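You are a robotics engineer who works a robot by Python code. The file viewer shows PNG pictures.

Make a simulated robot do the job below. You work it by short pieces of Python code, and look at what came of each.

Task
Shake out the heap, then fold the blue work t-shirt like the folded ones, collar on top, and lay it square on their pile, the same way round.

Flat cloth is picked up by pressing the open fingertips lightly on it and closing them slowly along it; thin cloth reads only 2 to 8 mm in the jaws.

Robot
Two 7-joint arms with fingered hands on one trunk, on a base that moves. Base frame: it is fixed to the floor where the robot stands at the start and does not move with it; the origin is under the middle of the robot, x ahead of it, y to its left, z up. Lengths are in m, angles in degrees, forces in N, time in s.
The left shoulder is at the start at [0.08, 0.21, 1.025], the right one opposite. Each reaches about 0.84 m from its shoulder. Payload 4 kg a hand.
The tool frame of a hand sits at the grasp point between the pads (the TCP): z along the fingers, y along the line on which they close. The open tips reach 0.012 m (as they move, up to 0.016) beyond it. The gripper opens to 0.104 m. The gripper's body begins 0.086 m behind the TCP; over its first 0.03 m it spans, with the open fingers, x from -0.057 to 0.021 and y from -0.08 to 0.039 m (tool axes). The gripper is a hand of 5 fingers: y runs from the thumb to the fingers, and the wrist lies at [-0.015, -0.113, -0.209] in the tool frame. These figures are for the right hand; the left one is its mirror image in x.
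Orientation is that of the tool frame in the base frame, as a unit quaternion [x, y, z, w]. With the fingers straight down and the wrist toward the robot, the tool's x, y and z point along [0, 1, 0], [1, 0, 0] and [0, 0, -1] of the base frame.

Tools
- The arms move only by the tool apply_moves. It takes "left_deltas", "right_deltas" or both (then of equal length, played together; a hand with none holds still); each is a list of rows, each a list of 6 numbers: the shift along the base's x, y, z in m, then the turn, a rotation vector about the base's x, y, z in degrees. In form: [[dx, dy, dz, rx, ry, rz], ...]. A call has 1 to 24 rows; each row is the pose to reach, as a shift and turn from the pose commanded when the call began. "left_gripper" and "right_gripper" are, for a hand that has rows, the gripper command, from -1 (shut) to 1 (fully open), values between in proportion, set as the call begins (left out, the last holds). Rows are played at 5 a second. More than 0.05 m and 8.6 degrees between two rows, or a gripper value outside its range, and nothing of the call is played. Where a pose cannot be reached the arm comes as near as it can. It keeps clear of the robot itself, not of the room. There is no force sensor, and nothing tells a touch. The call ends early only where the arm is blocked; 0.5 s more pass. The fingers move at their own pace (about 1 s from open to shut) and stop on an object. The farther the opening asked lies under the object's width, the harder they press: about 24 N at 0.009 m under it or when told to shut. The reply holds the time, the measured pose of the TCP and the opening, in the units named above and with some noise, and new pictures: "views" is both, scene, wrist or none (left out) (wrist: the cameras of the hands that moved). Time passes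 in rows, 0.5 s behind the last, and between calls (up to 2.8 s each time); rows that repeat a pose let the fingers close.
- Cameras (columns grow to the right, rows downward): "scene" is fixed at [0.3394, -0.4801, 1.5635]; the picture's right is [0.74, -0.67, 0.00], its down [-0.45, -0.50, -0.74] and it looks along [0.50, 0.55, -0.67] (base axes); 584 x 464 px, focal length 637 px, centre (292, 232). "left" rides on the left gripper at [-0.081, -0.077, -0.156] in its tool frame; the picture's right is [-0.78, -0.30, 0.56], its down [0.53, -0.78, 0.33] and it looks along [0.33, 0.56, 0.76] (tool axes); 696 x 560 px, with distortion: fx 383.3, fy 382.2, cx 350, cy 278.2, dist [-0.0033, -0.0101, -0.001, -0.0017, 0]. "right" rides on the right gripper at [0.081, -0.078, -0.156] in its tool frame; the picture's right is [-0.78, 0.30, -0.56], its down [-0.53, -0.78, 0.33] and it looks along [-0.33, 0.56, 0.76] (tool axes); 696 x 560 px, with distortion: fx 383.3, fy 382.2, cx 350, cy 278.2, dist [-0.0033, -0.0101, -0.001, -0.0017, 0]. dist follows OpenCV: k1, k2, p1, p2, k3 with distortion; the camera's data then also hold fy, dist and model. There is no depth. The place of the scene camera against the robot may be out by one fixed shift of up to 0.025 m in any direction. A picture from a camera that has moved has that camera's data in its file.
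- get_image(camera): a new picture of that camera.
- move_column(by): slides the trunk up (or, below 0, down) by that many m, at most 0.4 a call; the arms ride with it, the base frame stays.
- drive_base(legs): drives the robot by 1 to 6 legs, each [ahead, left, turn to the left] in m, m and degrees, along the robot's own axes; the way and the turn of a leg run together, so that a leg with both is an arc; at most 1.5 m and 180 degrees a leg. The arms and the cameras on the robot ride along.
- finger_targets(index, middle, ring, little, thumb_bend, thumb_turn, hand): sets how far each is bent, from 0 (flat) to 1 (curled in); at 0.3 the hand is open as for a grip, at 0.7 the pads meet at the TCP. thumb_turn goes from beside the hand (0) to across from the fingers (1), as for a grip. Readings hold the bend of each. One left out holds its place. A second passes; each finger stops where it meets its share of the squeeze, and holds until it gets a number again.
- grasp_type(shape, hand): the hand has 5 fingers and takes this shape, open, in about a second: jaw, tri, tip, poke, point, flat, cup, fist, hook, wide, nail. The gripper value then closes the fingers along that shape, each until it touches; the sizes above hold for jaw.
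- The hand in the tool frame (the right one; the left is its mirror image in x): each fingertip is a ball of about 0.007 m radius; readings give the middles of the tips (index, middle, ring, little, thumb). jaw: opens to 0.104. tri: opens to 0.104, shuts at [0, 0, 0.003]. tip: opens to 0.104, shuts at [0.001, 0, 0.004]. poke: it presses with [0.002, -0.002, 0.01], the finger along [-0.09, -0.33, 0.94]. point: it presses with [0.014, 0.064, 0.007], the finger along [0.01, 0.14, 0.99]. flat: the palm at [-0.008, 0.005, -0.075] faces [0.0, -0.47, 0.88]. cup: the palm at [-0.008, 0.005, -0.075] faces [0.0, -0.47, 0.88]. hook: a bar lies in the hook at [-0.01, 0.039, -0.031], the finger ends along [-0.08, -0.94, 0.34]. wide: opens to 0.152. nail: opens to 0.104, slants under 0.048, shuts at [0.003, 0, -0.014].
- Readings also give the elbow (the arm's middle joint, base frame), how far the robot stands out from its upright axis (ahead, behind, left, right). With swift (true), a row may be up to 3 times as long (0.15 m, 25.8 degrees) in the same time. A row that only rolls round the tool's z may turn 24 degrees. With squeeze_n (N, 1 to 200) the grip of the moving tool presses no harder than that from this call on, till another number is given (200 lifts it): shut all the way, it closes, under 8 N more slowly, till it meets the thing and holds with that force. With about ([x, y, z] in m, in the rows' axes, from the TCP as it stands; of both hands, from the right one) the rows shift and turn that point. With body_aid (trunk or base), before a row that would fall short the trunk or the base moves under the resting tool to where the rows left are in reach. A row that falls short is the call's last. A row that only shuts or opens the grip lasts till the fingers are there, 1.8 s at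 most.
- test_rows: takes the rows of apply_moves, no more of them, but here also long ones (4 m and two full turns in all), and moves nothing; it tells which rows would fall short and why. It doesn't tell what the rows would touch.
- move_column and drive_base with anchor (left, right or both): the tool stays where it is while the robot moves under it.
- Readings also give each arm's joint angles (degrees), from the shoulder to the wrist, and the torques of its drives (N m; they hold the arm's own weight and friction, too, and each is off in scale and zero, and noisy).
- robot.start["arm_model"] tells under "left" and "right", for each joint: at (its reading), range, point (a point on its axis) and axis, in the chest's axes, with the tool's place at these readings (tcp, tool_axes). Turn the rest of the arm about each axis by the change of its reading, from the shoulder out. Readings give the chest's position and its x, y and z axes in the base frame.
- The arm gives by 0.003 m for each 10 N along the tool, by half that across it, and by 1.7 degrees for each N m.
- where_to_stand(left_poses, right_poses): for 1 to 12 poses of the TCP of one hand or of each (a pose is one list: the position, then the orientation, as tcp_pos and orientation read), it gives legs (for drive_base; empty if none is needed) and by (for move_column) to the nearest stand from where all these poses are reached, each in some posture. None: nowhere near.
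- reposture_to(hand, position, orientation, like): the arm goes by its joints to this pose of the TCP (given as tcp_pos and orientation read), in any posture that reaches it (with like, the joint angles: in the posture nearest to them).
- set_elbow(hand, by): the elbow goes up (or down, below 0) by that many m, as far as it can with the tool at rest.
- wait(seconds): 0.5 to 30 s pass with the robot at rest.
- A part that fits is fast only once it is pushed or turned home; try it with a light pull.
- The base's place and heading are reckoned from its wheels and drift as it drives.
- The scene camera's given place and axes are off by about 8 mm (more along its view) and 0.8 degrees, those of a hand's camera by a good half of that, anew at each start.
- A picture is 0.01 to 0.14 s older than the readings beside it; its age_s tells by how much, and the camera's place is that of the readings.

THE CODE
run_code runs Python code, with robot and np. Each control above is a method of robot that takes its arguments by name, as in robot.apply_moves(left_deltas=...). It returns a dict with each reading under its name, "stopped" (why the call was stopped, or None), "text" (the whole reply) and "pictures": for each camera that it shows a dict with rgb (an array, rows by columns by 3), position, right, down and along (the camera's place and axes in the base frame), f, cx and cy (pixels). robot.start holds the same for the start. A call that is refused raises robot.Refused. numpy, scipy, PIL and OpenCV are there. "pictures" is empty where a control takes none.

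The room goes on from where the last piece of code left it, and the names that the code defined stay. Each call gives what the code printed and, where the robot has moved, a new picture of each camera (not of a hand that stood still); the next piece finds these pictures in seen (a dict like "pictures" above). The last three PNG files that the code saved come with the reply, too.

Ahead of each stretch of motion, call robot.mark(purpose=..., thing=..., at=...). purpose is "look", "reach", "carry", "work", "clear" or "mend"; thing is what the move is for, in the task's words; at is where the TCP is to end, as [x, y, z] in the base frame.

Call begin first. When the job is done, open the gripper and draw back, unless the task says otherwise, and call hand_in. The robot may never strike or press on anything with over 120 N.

Request:
begin()

```text
The code runs in /workdir/runs/start0.
clock: 0.0
left_tcp_pos: [0.5272, 0.1246, 1.1136]
left_orientation: [0.708, 0.706, -0.001, -0.001]
left_opening: 0.1036
left_shape: jaw
left_bend: [0.3, 0.3, 0.3, 0.3, 0.3, 0.97]
left_fingertips: [[-0.0059, 0.0586, 0.0032], [0.0106, 0.0588, 0.0042], [0.0282, 0.0598, 0.0001], [0.0433, 0.0565, -0.0189], [-0.0005, -0.0596, 0.0025]]
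left_joint angles: [-38.8, 102.2, 33.9, 75.2, -62.7, -115.4, -24.2]
left_joint torques: [-0.14, 9.1, -2.7, -0.93, 0.35, 1.18, 0.02]
left_elbow: [0.304, 0.016, 1.072]
right_tcp_pos: [0.5013, -0.2666, 1.0852]
right_orientation: [0.708, 0.707, 0.0, -0.001]
right_opening: 0.1036
right_shape: jaw
right_bend: [0.3, 0.3, 0.3, 0.3, 0.3, 0.97]
right_fingertips: [[0.0063, 0.0582, 0.0028], [-0.0103, 0.0585, 0.0042], [-0.0287, 0.0595, 0.0001], [-0.0426, 0.0577, -0.0189], [0.0006, -0.0583, 0.0017]]
right_joint angles: [44.1, 98.3, -35.1, 85.5, 67.3, -115.4, 29.2]
right_joint torques: [3.01, 13.81, 3.96, 0.63, -0.41, 0.88, 0.17]
right_elbow: [0.287, -0.427, 1.052]
trunk travel left (down, up): [-0.4, 0.44]
robot x, y, heading: [-0.0017, 0.0012, 0.0]
stands out: [0.6, 0.27, 0.3, 0.5]
chest position: [0.0029, -0.0012, 1.0249]
chest axes: [[1.0, 0.0, -0.0029], [0.0, 1.0, 0.0011], [0.0029, -0.0011, 1.0]]
at 0 s; pictures: scene, right, left
```

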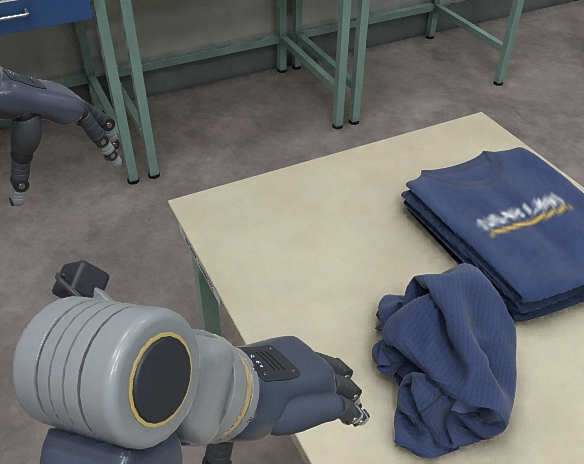

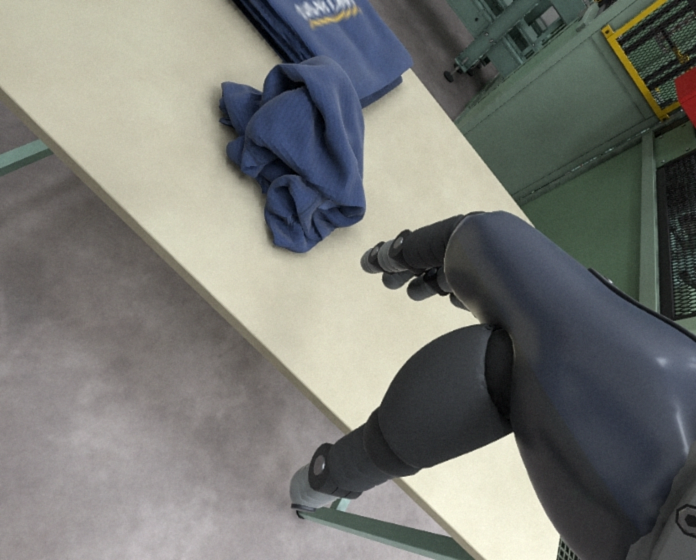

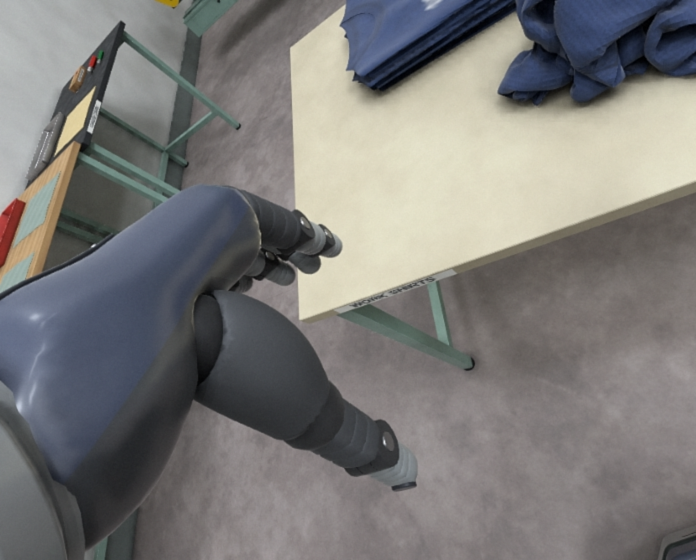

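```python
import numpy as np, cv2, json
from PIL import Image
s=robot.start
print(s.keys())
for k,v in s['pictures'].items():
    print(k,{a:(b if a!='rgb' else b.shape) for a,b in v.items()})
print(json.dumps(s['arm_model'],default=lambda x:np.array(x).tolist()))
print([m for m in dir(robot) if not m.startswith('_')])
for k,v in s['pictures'].items():
    Image.fromarray(v['rgb']).resize((v['rgb'].shape[1]*2,v['rgb'].shape[0]*2),Image.LANCZOS).save(f'{k}0.png')
```

```text
dict_keys(['stopped', 'text', 'clock', 'left_tcp_pos', 'left_orientation', 'left_opening', 'left_shape', 'left_bend', 'left_fingertips', 'left_joint angles', 'left_joint torques', 'left_elbow', 'right_tcp_pos', 'right_orientation', 'right_opening', 'right_shape', 'right_bend', 'right_fingertips', 'right_joint angles', 'right_joint torques', 'right_elbow', 'trunk travel left (down, up)', 'robot x, y, heading', 'stands out', 'chest position', 'chest axes', 'pictures', 'arm_model'])
scene {'position': array([ 0.3394, -0.4801,  1.5635]), 'right': array([ 0.7438, -0.6684,  0.    ]), 'down': array([-0.4464, -0.4968, -0.7443]), 'along': array([ 0.4975,  0.5536, -0.6679]), 'f': 637.4, 'cx': 292.0, 'cy': 232.0, 'age_s': 0.074, 'rgb': (464, 584, 3)}
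right {'position': array([ 0.4247, -0.186 ,  1.2405]), 'right': array([ 0.2952, -0.7778,  0.5549]), 'down': array([-0.7786, -0.5325, -0.3321]), 'along': array([ 0.5538, -0.3341, -0.7627]), 'f': 383.3, 'cx': 350.0, 'cy': 278.2, 'fy': 382.2, 'dist': array([-0.0033, -0.0101, -0.001 , -0.0017,  0.    ]), 'model': 'radial', 'age_s': 0.098, 'rgb': (560, 696, 3)}
left {'position': array([0.4496, 0.044 , 1.2694]), 'right': array([-0.298 , -0.7763, -0.5554]), 'down': array([-0.777 ,  0.5353, -0.3313]), 'along': array([ 0.5545,  0.3328, -0.7627]), 'f': 383.3, 'cx': 350.0, 'cy': 278.2, 'fy': 382.2, 'dist': array([-0.0033, -0.0101, -0.001 , -0.0017,  0.    ]), 'model': 'radial', 'age_s': 0.077, 'rgb': (560, 696, 3)}
{"left": {"at": [-38.77, 102.25, 33.85, 75.22, -62.68, -115.44, -24.17], "range": [[-107.0, 107.0], [-66.0, 124.0], [-147.0, 147.0], [2.0, 147.0], [-164.0, 164.0], [-115.0, 115.0], [-172.0, 172.0]], "point": [[0.0769, 0.2112, 0.0701], [0.0771, 0.2112, 0.0001], [0.1456, 0.1561, 0.0194], [0.3013, 0.0167, 0.0484], [0.3257, 0.067, 0.1289], [0.4066, 0.1428, 0.3002], [0.4489, 0.1426, 0.2445]], "axis": [[-0.0029, 0.0011, 1.0], [-0.6262, -0.7797, -0.0009], [-0.7613, 0.6117, -0.215], [-0.6137, -0.5729, 0.5433], [-0.3965, -0.3714, -0.8395], [0.3249, -0.9121, 0.2501], [-0.605, 0.0028, 0.7962]], "slides": [false, false, false, false, false, false, false], "tcp": [0.5208, 0.1271, 0.0915], "tool_axes": [[0.0012, 1.0, -0.0026], [1.0, -0.0012, 0.004], [0.004, -0.0026, -1.0]]}, "right": {"at": [44.13, 98.3, -35.11, 85.46, 67.31, -115.41, 29.22], "range": [[-107.0, 107.0], [-66.0, 124.0], [-147.0, 147.0], [2.0, 147.0], [-164.0, 164.0], [-115.0, 115.0], [-172.0, 172.0]], "point": [[0.0769, -0.2088, 0.0706], [0.0771, -0.2088, 0.0006], [0.1409, -0.2708, 0.0138], [0.2837, -0.4254, 0.0285], [0.3054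, -0.3687, 0.1055], [0.3806, -0.2789, 0.2725], [0.423, -0.279, 0.2168]], "axis": [[0.0029, -0.0011, -1.0], [-0.6963, -0.7177, -0.0012], [0.7098, -0.6889, 0.1472], [-0.6309, -0.5287, 0.5679], [0.3686, 0.4399, 0.8189], [0.3865, -0.8737, 0.2954], [0.6055, -0.0012, -0.7959]], "slides": [false, false, false, false, false, false, false], "tcp": [0.4951, -0.2641, 0.0638], "tool_axes": [[0.0023, 1.0, 0.0002], [1.0, -0.0023, 0.0046], [0.0046, 0.0002, -1.0]]}}
['Refused', 'start']
at 0 s; pictures: scene0.png, right0.png, left0.png
```

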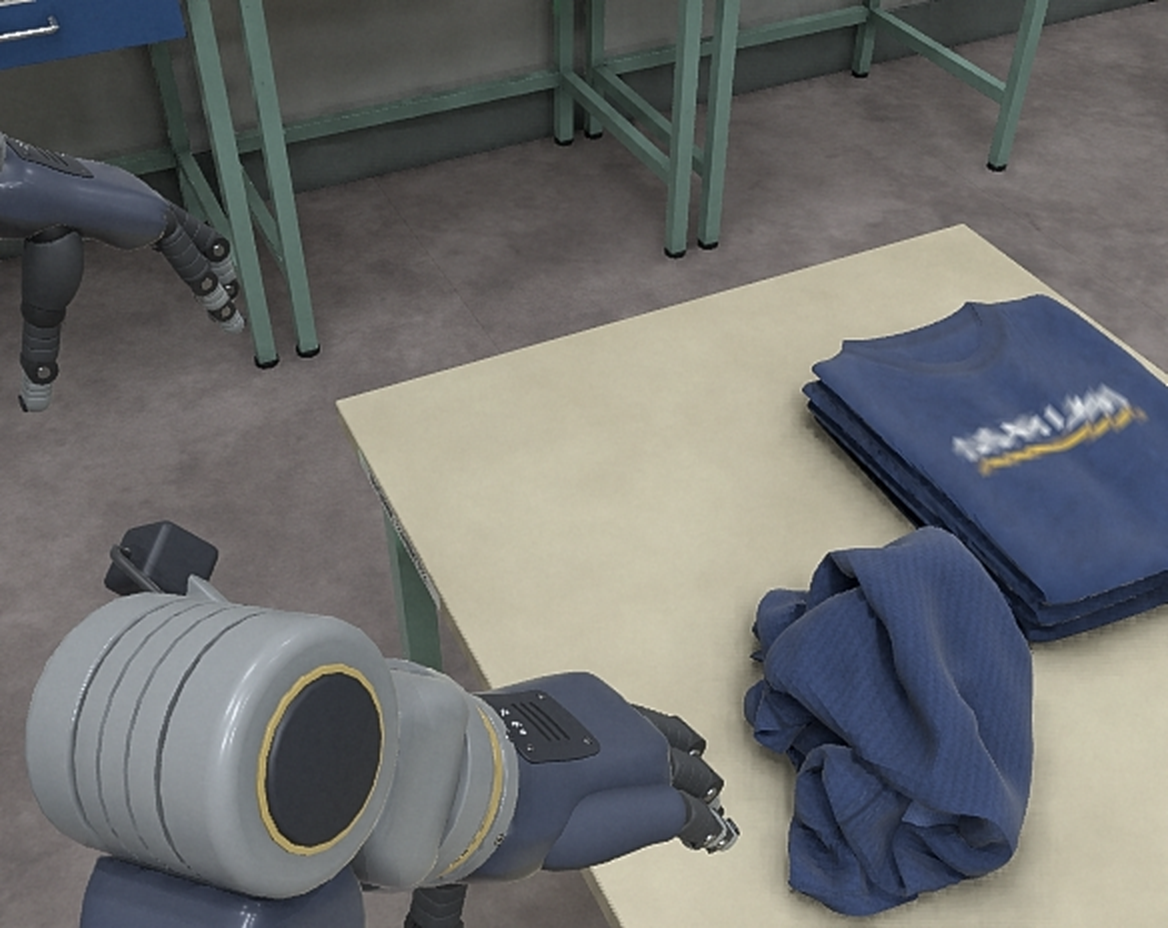

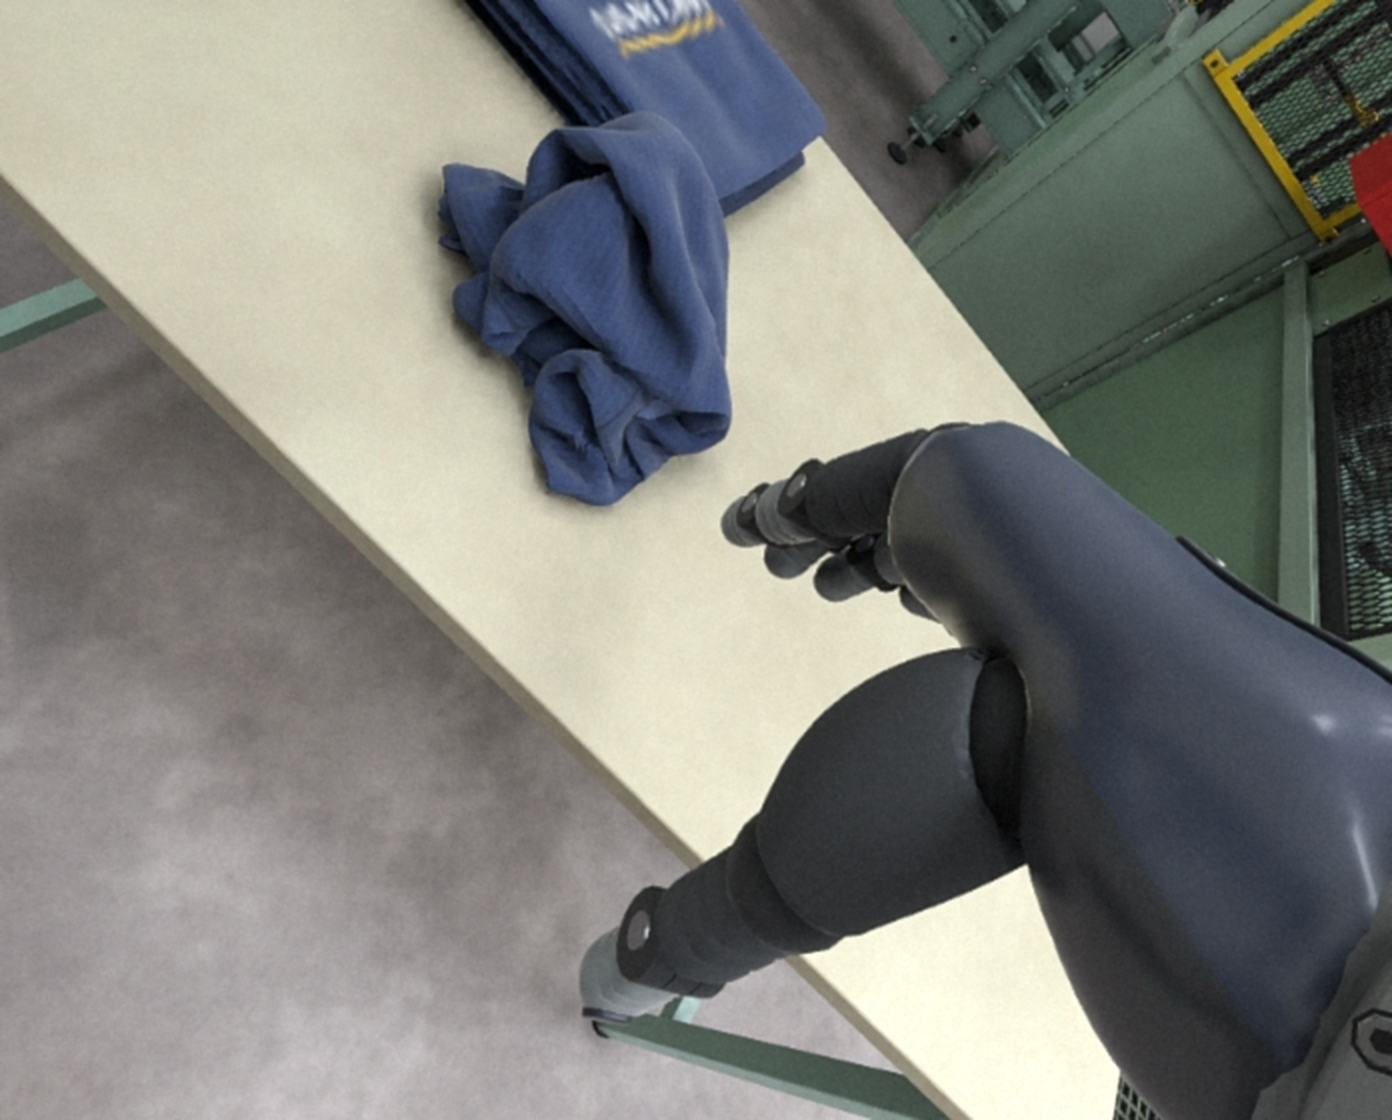

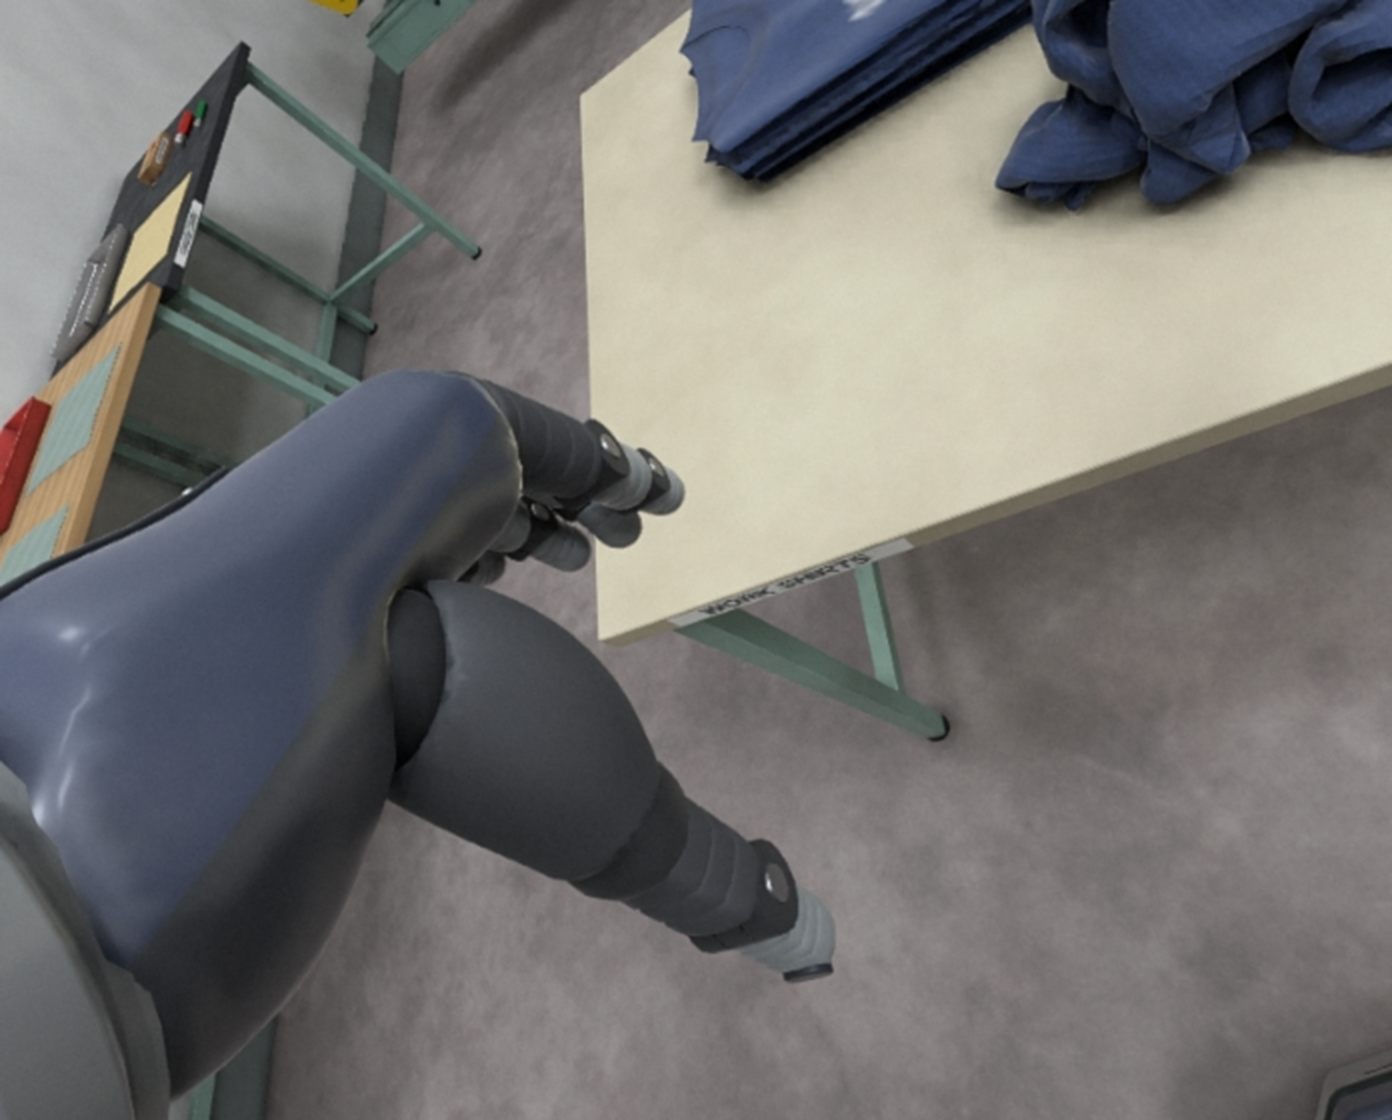

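```python
from scipy.spatial.transform import Rotation as Rot, Slerp
def ray(c,u,v):
    fy=c.get('fy',c['f'])
    if 'dist' in c:
        K=np.array([[c['f'],0,c['cx']],[0,fy,c['cy']],[0,0,1.]])
        x,y=cv2.undistortPoints(np.array([[[u,v]]],float),K,np.array(c['dist'],float))[0,0]
    else: x,y=(u-c['cx'])/c['f'],(v-c['cy'])/fy
    d=np.array(c['along'])+x*np.array(c['right'])+y*np.array(c['down'])
    return np.array(c['position'],float),d/np.linalg.norm(d)
def proj(c,P):
    P=np.atleast_2d(np.array(P,float))-np.array(c['position'])
    z=P@c['along'];x=P@c['right']/z;y=P@c['down']/z
    if 'dist' in c:
        k1,k2,p1,p2,k3=c['dist'];r2=x*x+y*y;r2=np.minimum(r2,3)
        f=1+k1*r2+k2*r2*r2+k3*r2**3
        x,y=x*f+2*p1*x*y+p2*(r2+2*x*x),y*f+p1*(r2+2*y*y)+2*p2*x*y
    out=np.stack([c['cx']+c['f']*x,c['cy']+c.get('fy',c['f'])*y],1)
    out[z<=0.01]=-1e4
    return out
def onz(c,u,v,z):
    o,d=ray(c,u,v);return o+d*(z-o[2])/d[2]
def tri(*obs):
    A=np.zeros((3,3));b=np.zeros(3);rs=[]
    for c,u,v in obs:
        o,d=ray(c,u,v);M=np.eye(3)-np.outer(d,d);A+=M;b+=M@o;rs.append((o,M))
    p=np.linalg.solve(A,b)
    return p,[round(float(np.linalg.norm(M@(p-o))),4) for o,M in rs]
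np.set_printoptions(precision=4,suppress=True)
P0=s['pictures'];S,Rr,L=P0['scene'],P0['right'],P0['left']
print('near-left corner',tri((S,168.5,201),(L,300.5,320)))
print('far-left corner',tri((S,481.5,112),(L,290.5,47.5)))
print('pile near-left top',tri((S,406,183),(L,355,73)))
print('pile collar near',tri((S,422,170),(L,346,69)))
print('pile collar far',tri((S,484,151),(L,341,25)))
print('heap tip',tri((S,397,444),(Rr,275,244)))
print('yellow left',tri((S,491,235),(Rr,311,27)))
print('yellow right',tri((S,571,207),(Rr,360,11)))
print('heap L tip',tri((L,498,91),(Rr,222,83)))
```

```text
near-left corner (array([0.7808, 0.3608, 0.807 ]), [0.0069, 0.0069])
far-left corner (array([1.5055, 0.1716, 0.7979]), [0.001, 0.001])
pile near-left top (array([1.1086, 0.0664, 0.8618]), [0.0039, 0.0039])
pile collar near (array([1.1713, 0.0791, 0.8474]), [0.0007, 0.0007])
pile collar far (array([1.3151, 0.0406, 0.8439]), [0.0007, 0.0007])
heap tip (array([ 0.7211, -0.2536,  0.8099]), [0.006, 0.006])
yellow left (array([ 1.1084, -0.1204,  0.8489]), [0.005, 0.005])
yellow right (array([ 1.2764, -0.1696,  0.8477]), [0.0041, 0.0041])
heap L tip (array([ 0.8889, -0.0803,  0.8247]), [0.0057, 0.0057])
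at 0 s; pictures: none, as the robot has not moved
```

```python
def ortho(c,z,xr=(0.3,1.7),yr=(-1.4,0.6),res=0.002,T=None,grid=0.1):
    # picture: x up, y to the left
    xs=np.arange(xr[1],xr[0],-res);ys=np.arange(yr[1],yr[0],-res)
    X,Y=np.meshgrid(xs,ys,indexing='ij')
    P=np.stack([X.ravel(),Y.ravel(),np.full(X.size,z)],1)
    if T is not None: P=T(P)
    uv=proj(c,P).astype(np.float32).reshape(X.shape+(2,))
    im=cv2.remap(c['rgb'],uv[...,0],uv[...,1],cv2.INTER_CUBIC)
    if grid:
        ov=im.copy()
        for x in np.arange(np.ceil(xr[0]/grid)*grid,xr[1],grid):
            r=int(round((xr[1]-x)/res));cv2.line(ov,(0,r),(im.shape[1],r),(255,60,60),1)
        for y in np.arange(np.ceil(yr[0]/grid)*grid,yr[1],grid):
            q=int(round((yr[1]-y)/res));cv2.line(ov,(q,0),(q,im.shape[0]),(255,60,60),1)
        im=cv2.addWeighted(im,0.7,ov,0.3,0)
        for x in np.arange(np.ceil(xr[0]/grid)*grid,xr[1],grid):
            r=int(round((xr[1]-x)/res));cv2.putText(im,f'{x:.2f}',(2,r-2),0,0.4,(255,0,0),1,cv2.LINE_AA)
        for y in np.arange(np.ceil(yr[0]/grid)*grid,yr[1],grid):
            q=int(round((yr[1]-y)/res));cv2.putText(im,f'{y:.2f}',(q+2,12),0,0.4,(255,0,0),1,cv2.LINE_AA)
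    return im
def save(n,im): Image.fromarray(im).save(n)
for k in P0: save(f'o_{k}.png',ortho(P0[k],0.80,xr=(0.2,1.7),yr=(-1.6,0.6)))
```

```text
at 0 s; pictures: o_scene.png, o_right.png, o_left.png
```

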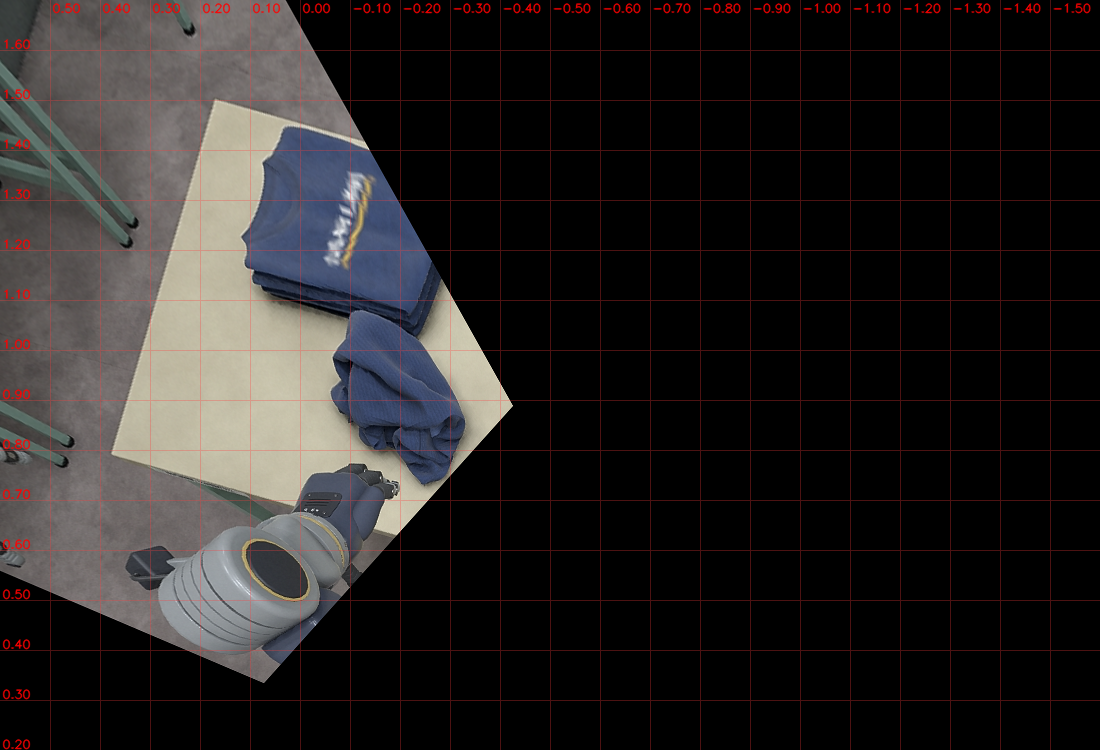

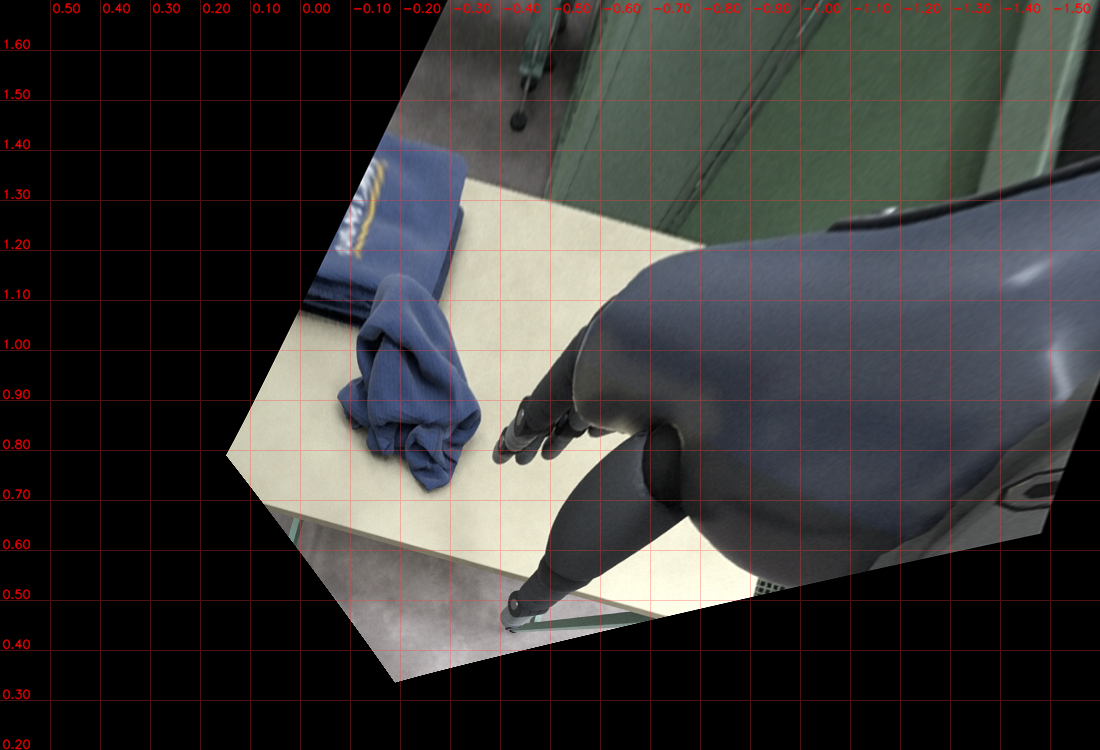

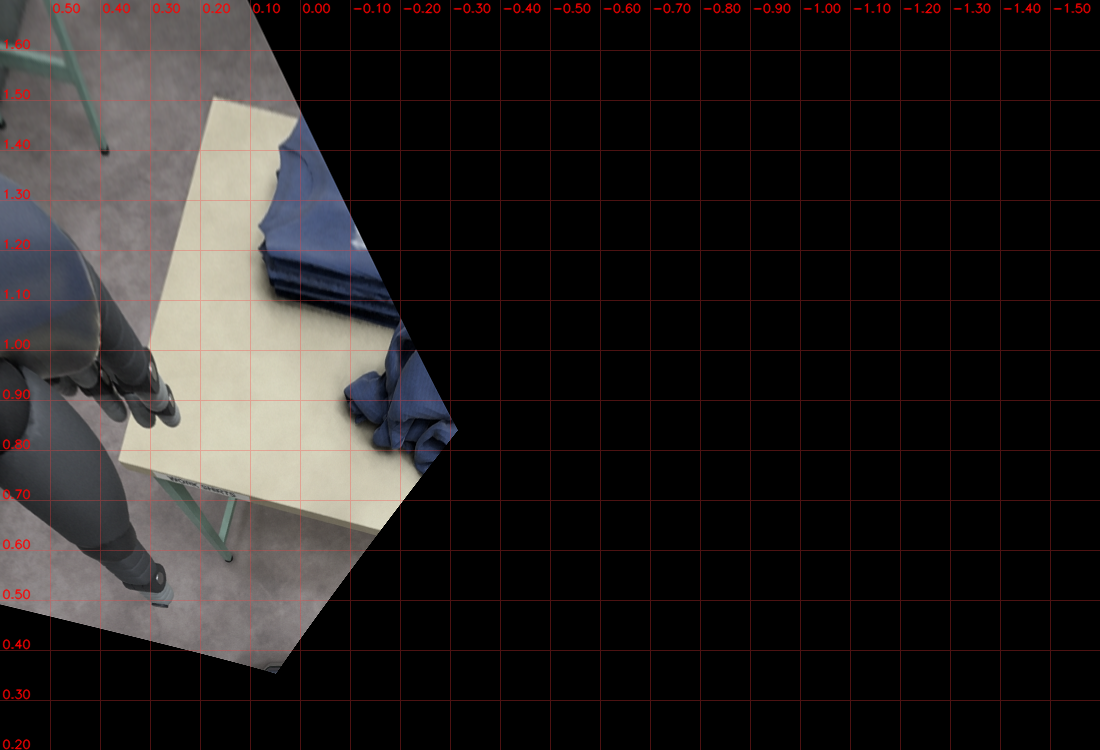

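```python
for z in (0.79,0.80,0.81):
    print(z,'L near edge',onz(L,300,319,z),onz(L,695,181,z),'R near',onz(Rr,0,88,z),onz(Rr,350,428,z),onz(Rr,473,556,z),'R far',onz(Rr,412,69,z),onz(Rr,533,225,z))
print('left foot',onz(L,469,364,0),'right foot',onz(Rr,300,514,0))
def crop(c,box,k,name=None,gamma=0.7):
    im=c['rgb'][box[1]:box[3],box[0]:box[2]]
    im=(255*(im/255.)**gamma).astype(np.uint8)
    im=cv2.resize(im,None,fx=k,fy=k,interpolation=cv2.INTER_CUBIC)
    if name: save(name,im)
    return im
crop(S,(360,250,530,464),5,'a.png');crop(Rr,(205,40,380,265),5,'b.png');crop(S,(390,130,584,330),5,'c.png')
```

```text
0.79 L near edge [0.7868 0.3685 0.79  ] [ 0.6444 -0.1641  0.79  ] R near [0.6984 0.0787 0.79  ] [ 0.5499 -0.4602  0.79  ] [ 0.4673 -0.7191  0.79  ] R far [ 1.3692 -0.341   0.79  ] [ 1.2284 -0.8186  0.79  ]
0.8 L near edge [0.7798 0.3617 0.8   ] [ 0.6404 -0.1597  0.8   ] R near [0.6923 0.0728 0.8   ] [ 0.5471 -0.4541  0.8   ] [ 0.4664 -0.7073  0.8   ] R far [ 1.3482 -0.3376  0.8   ] [ 1.2106 -0.8046  0.8   ]
0.81 L near edge [0.7727 0.3549 0.81  ] [ 0.6363 -0.1554  0.81  ] R near [0.6862 0.0669 0.81  ] [ 0.5443 -0.448   0.81  ] [ 0.4654 -0.6954  0.81  ] R far [ 1.3272 -0.3341  0.81  ] [ 1.1927 -0.7905  0.81  ]
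left foot [0.8099 0.3098 0.    ] right foot [ 0.4639 -0.8568  0.    ]
at 0 s; pictures: a.png, b.png, c.png
```

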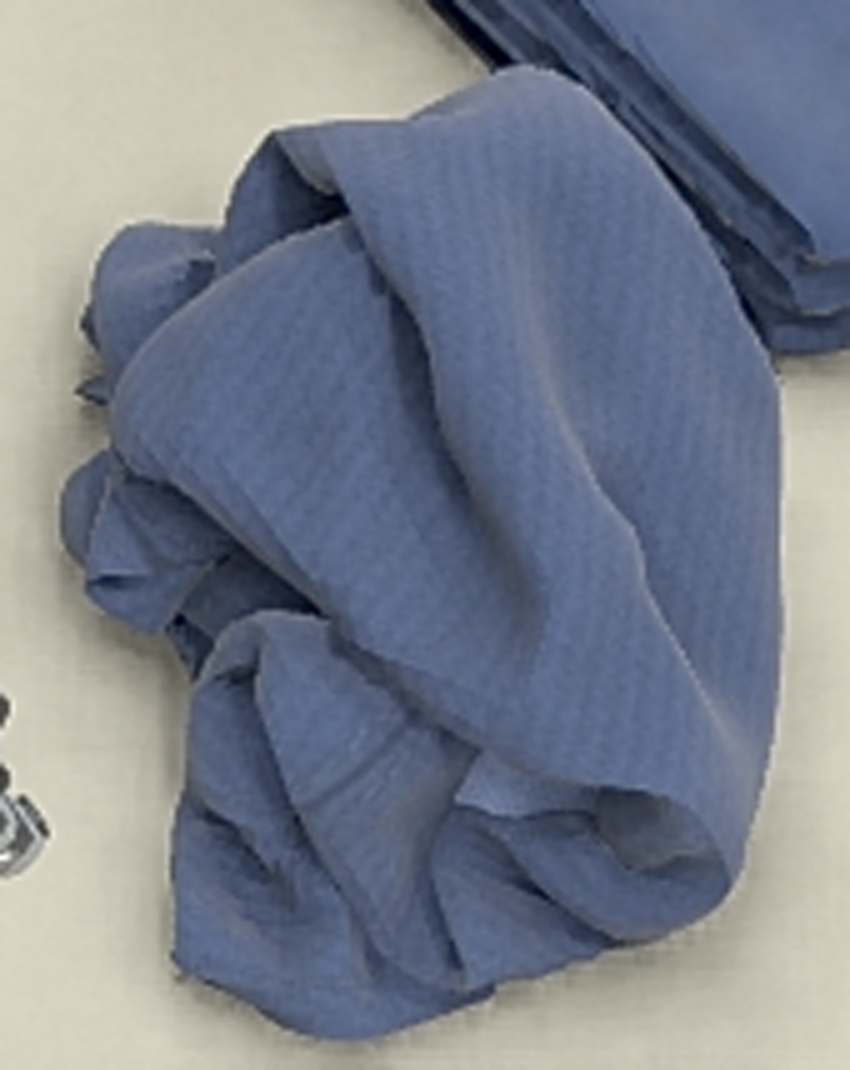

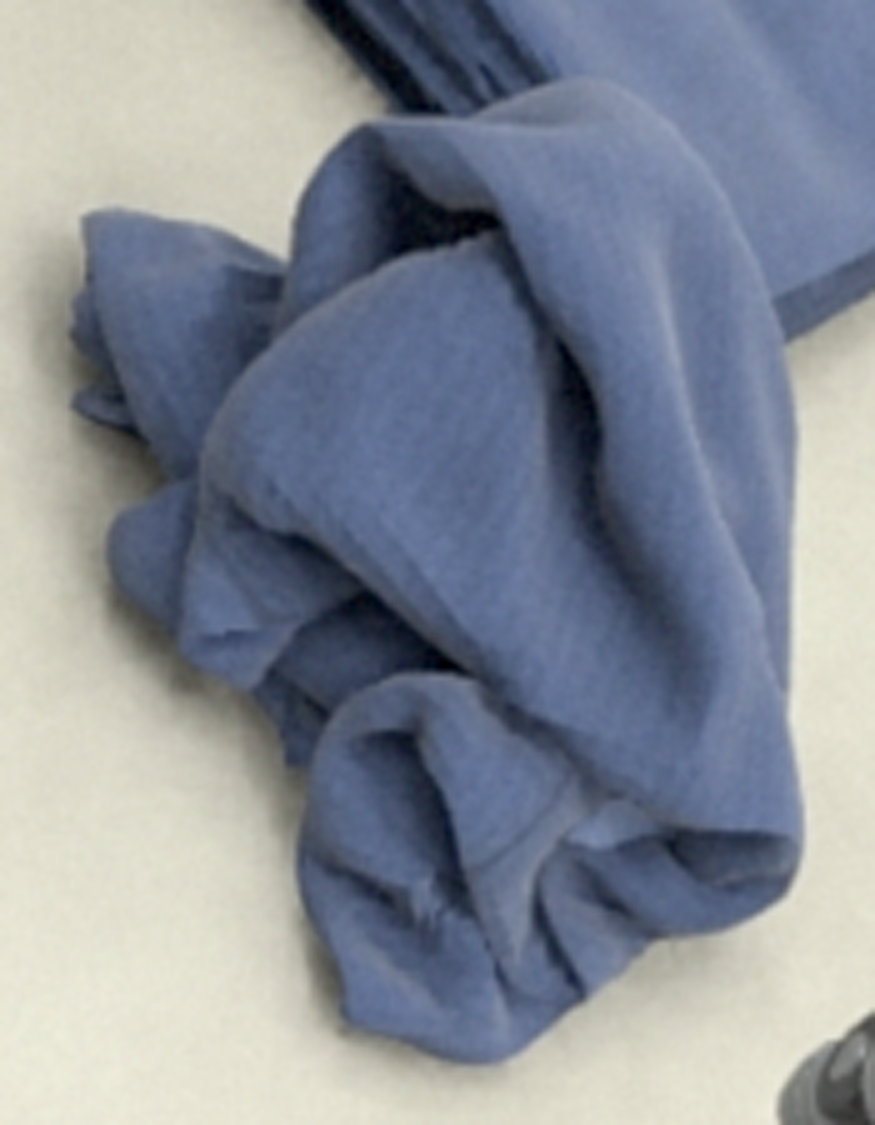

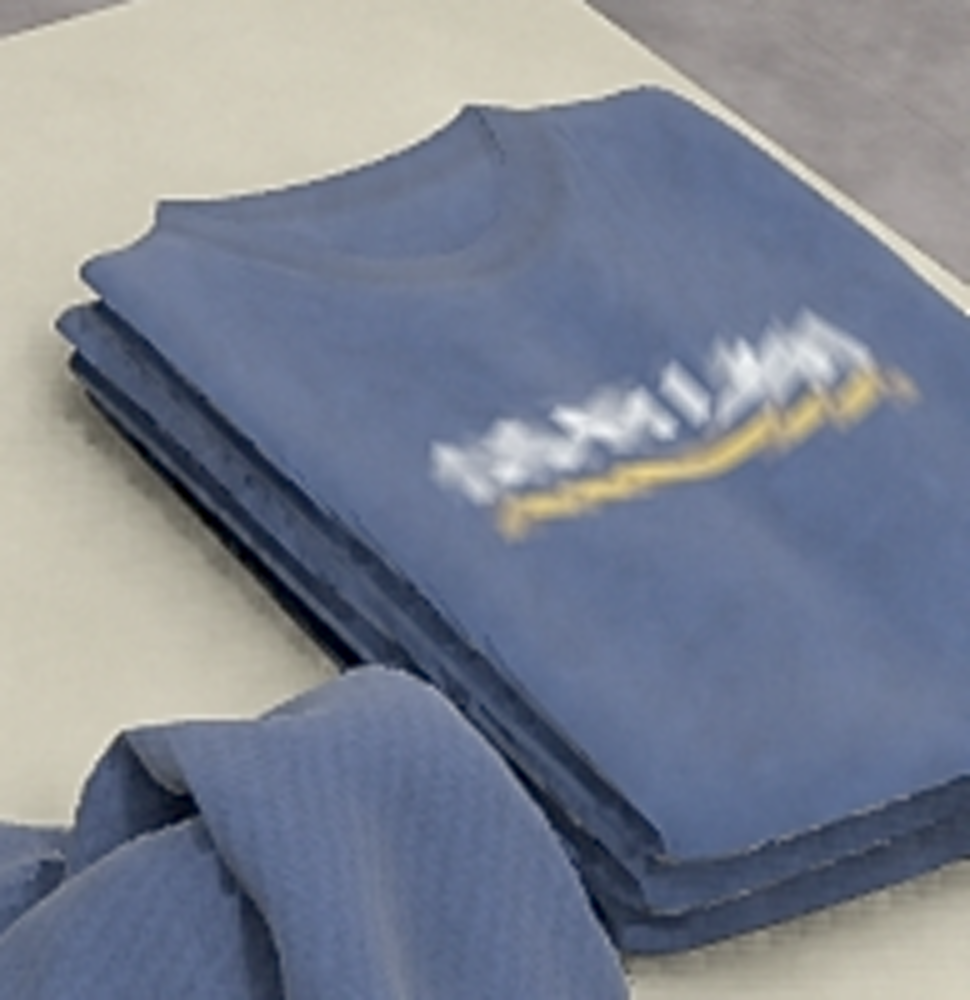

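```python
TH=np.radians(-15.5);C0=np.array([0.78,0.362,0])
RT=Rot.from_euler('z',TH)
def W(p): return RT.apply(np.array(p,float))+C0      # table frame (u depth, v left, z) -> base
def Tb(p): return RT.inv().apply(np.array(p,float)-C0)
for n,c,u,v in [('bench leg',S,133,182),('bench leg2',S,338,127),('leg3',S,498,84),('L leg',L,238,127),('machine foot',Rr,448,77),('machine base',Rr,455,122),('machine base2',Rr,520,205),('right foot',Rr,300,514),('left foot',L,469,364)]:
    print(n,Tb(onz(c,u,v,0)))
for z in (0.1,0.2,0.3,0.4): print('base corner',onz(L,662,538,z),onz(L,695,527,z))
AM=s['arm_model']
def fk(h,q,full=False):
    m=AM[h];R=np.eye(3);t=np.zeros(3);pts=[];axs=[]
    for i in range(7):
        a=np.array(m['axis'][i]);a=a/np.linalg.norm(a);p=np.array(m['point'][i])
        pts.append(R@p+t);axs.append(R@a)
        Ri=Rot.from_rotvec(a*np.radians(q[i]-m['at'][i])).as_matrix()
        t=R@(p-Ri@p)+t;R=R@Ri
    P=R@np.array(m['tcp'])+t;Rt=R@np.array(m['tool_axes']).T
    return (P,Rt,np.array(pts),np.array(axs)) if full else (P,Rt)
def ik(h,P,Rm,q0=None,it=80):
    m=AM[h];rg=np.array(m['range']);q=np.clip(np.array(m['at'] if q0 is None else q0,float),rg[:,0]+2,rg[:,1]-2)
    for k in range(it):
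        p,R,pts,axs=fk(h,q,True)
        e=np.r_[P-p,0.25*Rot.from_matrix(Rm@R.T).as_rotvec()]
        J=np.vstack([np.cross(axs,p-pts).T,0.25*axs.T])
        Ji=J.T@np.linalg.inv(J@J.T+4e-4*np.eye(6))
        mid=rg.mean(1);hw=(rg[:,1]-rg[:,0])/2;x=(q-mid)/hw
        dq=Ji@e+(np.eye(7)-Ji@J)@(-0.15*x**5)*(k<it-15)
        dq*=min(1,0.3/max(np.abs(dq).max(),1e-9))
        q=np.clip(q+np.degrees(dq),rg[:,0],rg[:,1])
    return q,np.linalg.norm(e[:3]),np.degrees(np.linalg.norm(e[3:])/0.25)
print(fk('right',s['right_joint angles']))
for h in ('left','right'):
    P,Rt,pts,axs=fk(h,[0,0,0,0,0,0,0],True);print(h,P,pts,axs,sep='\n')
```

```text
bench leg [0.1376 1.1855 0.    ]
bench leg2 [1.0766 1.1719 0.    ]
leg3 [1.9792 1.1594 0.    ]
L leg [1.9853 1.1955 0.    ]
machine foot [ 2.7859 -0.5281  0.    ]
machine base [ 2.4371 -0.7883  0.    ]
machine base2 [ 2.4345 -1.5398  0.    ]
right foot [ 0.0211 -1.2589  0.    ]
left foot [ 0.0428 -0.0423  0.    ]
base corner [0.2607 0.0903 0.1   ] [0.2609 0.0222 0.1   ]
base corner [0.2769 0.0864 0.2   ] [0.277  0.0241 0.2   ]
base corner [0.293  0.0824 0.3   ] [0.2931 0.026  0.3   ]
base corner [0.3092 0.0785 0.4   ] [0.3093 0.0278 0.4   ]
(array([ 0.4951, -0.2638,  0.0639]), array([[ 0.0012,  1.    ,  0.0053],
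       [ 1.    , -0.0012, -0.0003],
       [-0.0003,  0.0053, -1.    ]]))
left
[ 0.0441  0.1952 -0.8353]
[[ 0.0769  0.2112  0.0701]
 [ 0.0771  0.2112  0.0001]
 [ 0.0773  0.211  -0.0899]
 [ 0.0579  0.2107 -0.3   ]
 [ 0.0782  0.2107 -0.3959]
 [ 0.0788  0.2105 -0.5999]
 [ 0.0789  0.2104 -0.6699]]
[[-0.0029  0.0011  1.    ]
 [ 0.     -1.      0.0012]
 [-0.0028  0.0012  1.    ]
 [ 0.0001 -1.      0.0011]
 [-0.0028  0.0011  1.    ]
 [ 0.0001 -1.      0.0011]
 [-0.0027  0.0011  1.    ]]
right
[ 0.0441 -0.1948 -0.8349]
[[ 0.0769 -0.2088  0.0706]
 [ 0.077  -0.2088  0.0006]
 [ 0.0773 -0.209  -0.0893]
 [ 0.0579 -0.2092 -0.2994]
 [ 0.0781 -0.2094 -0.3954]
 [ 0.0787 -0.2095 -0.5993]
 [ 0.0789 -0.2096 -0.6693]]
[[ 0.0029 -0.0011 -1.    ]
 [-0.0001 -1.      0.0011]
 [ 0.0029 -0.0011 -1.    ]
 [-0.0001 -1.      0.0011]
 [ 0.003  -0.0011 -1.    ]
 [ 0.     -1.      0.001 ]
 [ 0.003  -0.001  -1.    ]]
at 0 s; pictures: none, as the robot has not moved
```

```python
def show(r,keys=('clock','stopped','left_tcp_pos','left_orientation','left_opening','right_tcp_pos','right_orientation','right_opening','robot x, y, heading','chest position','left_joint angles','right_joint angles')):
    for k in keys: print(k,r.get(k))
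tgt=W([-0.36,-0.66,0]);print(tgt)
robot.mark(purpose='reach',thing='the heap',at=[0.80,-0.15,1.40])
r=robot.move_column(by=0.30)
show(r)
# a leg with a turn is an arc: ahead/left are along the robot's own axes
d=tgt[:2]-np.array(r['robot x, y, heading'][:2])
a=TH;M=np.array([[np.sin(a)/a,-(1-np.cos(a))/a],[(1-np.cos(a))/a,np.sin(a)/a]])
leg=np.linalg.solve(M,d);print(leg)
r=robot.drive_base(legs=[[float(leg[0]),float(leg[1]),-15.5]])
print(r['text']);print({k:v for k,v in r['pictures']['scene'].items() if k!='rgb'})
```

```text
[ 0.2567 -0.1778  0.    ]
clock 4.6
stopped None
left_tcp_pos [0.5278, 0.1242, 1.4128]
left_orientation [0.708, 0.706, -0.001, -0.001]
left_opening 0.1036
right_tcp_pos [0.5017, -0.2668, 1.3849]
right_orientation [0.708, 0.707, 0.0, -0.002]
right_opening 0.1036
robot x, y, heading [-0.0017, 0.0012, 0.0]
chest position [0.004, -0.0016, 1.3248]
left_joint angles [-38.7, 102.1, 33.7, 75.4, -62.6, -115.6, -24.2]
right_joint angles [44.1, 98.3, -35.0, 85.5, 67.3, -115.6, 29.3]
[ 0.281  -0.1429]
clock: 7.5
left_tcp_pos: [0.8007, -0.2026, 1.413]
left_orientation: [0.798, 0.603, 0.0, -0.002]
left_opening: 0.1036
left_shape: jaw
left_bend: [0.3, 0.3, 0.3, 0.3, 0.3, 0.97]
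left_fingertips: [[-0.0059, 0.0586, 0.0032], [0.0106, 0.0588, 0.0042], [0.0282, 0.0598, 0.0001], [0.0433, 0.0565, -0.0189], [-0.0005, -0.0596, 0.0025]]
left_joint angles: [-38.7, 102.2, 33.7, 75.3, -62.6, -115.7, -24.2]
left_joint torques: [-0.07, 9.48, -3.25, -0.64, 0.24, 1.07, -0.03]
left_elbow: [0.556, -0.246, 1.372]
right_tcp_pos: [0.6698, -0.5721, 1.3844]
right_orientation: [0.798, 0.602, 0.001, -0.003]
right_opening: 0.1036
right_shape: jaw
right_bend: [0.3, 0.3, 0.3, 0.3, 0.3, 0.97]
right_fingertips: [[0.0063, 0.0582, 0.0028], [-0.0103, 0.0585, 0.0042], [-0.0287, 0.0595, 0.0001], [-0.0426, 0.0577, -0.0189], [0.0006, -0.0583, 0.0017]]
right_joint angles: [44.1, 98.2, -35.0, 85.5, 67.3, -115.6, 29.3]
right_joint torques: [2.99, 14.61, 4.37, 1.12, -0.34, 0.78, 0.21]
right_elbow: [0.419, -0.666, 1.352]
trunk travel left (down, up): [-0.7, 0.14]
robot x, y, heading: [0.2604, -0.1796, -16.0]
stands out: [0.6, 0.27, 0.3, 0.5]
chest position: [0.2627, -0.1814, 1.3248]
chest axes: [[0.9624, -0.2717, -0.0035], [0.2717, 0.9624, 0.0017], [0.0029, -0.0026, 1.0]]
{'position': array([ 0.3394, -0.4802,  1.5635]), 'right': array([ 0.7438, -0.6684,  0.    ]), 'down': array([-0.4464, -0.4968, -0.7443]), 'along': array([ 0.4975,  0.5536, -0.6679]), 'f': 637.4, 'cx': 292.0, 'cy': 232.0, 'age_s': 0.097}
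at 8 s; pictures: scene, right, left
```

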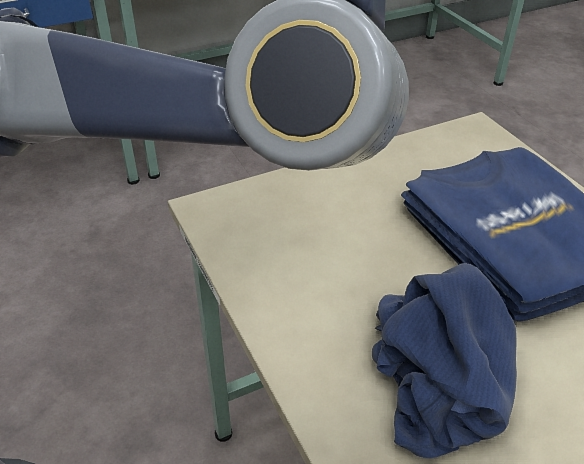

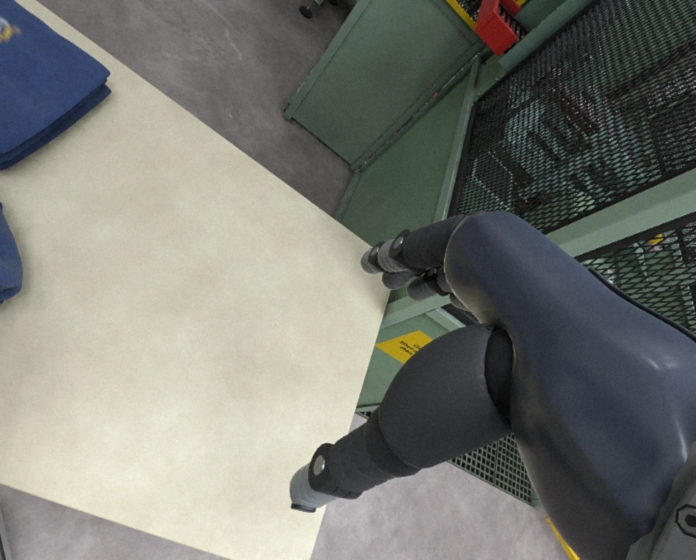

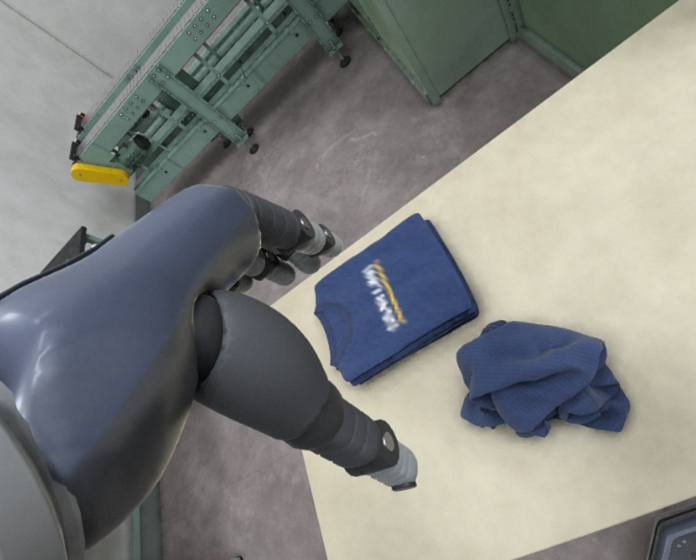

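```python
P1={k:dict(v) for k,v in seen.items()}
def omap(c,z=0.80,ur=(-0.15,0.85),vr=(-1.45,0.1),res=0.0015,grid=0.1): return ortho(c,z,ur,vr,res,T=W,grid=grid)
save('a.png',omap(P1['left']));save('b.png',omap(P1['right']))
crop(P1['left'],(440,300,650,460),5,'c.png')
```

```text
at 8 s; pictures: a.png, b.png, c.png
```

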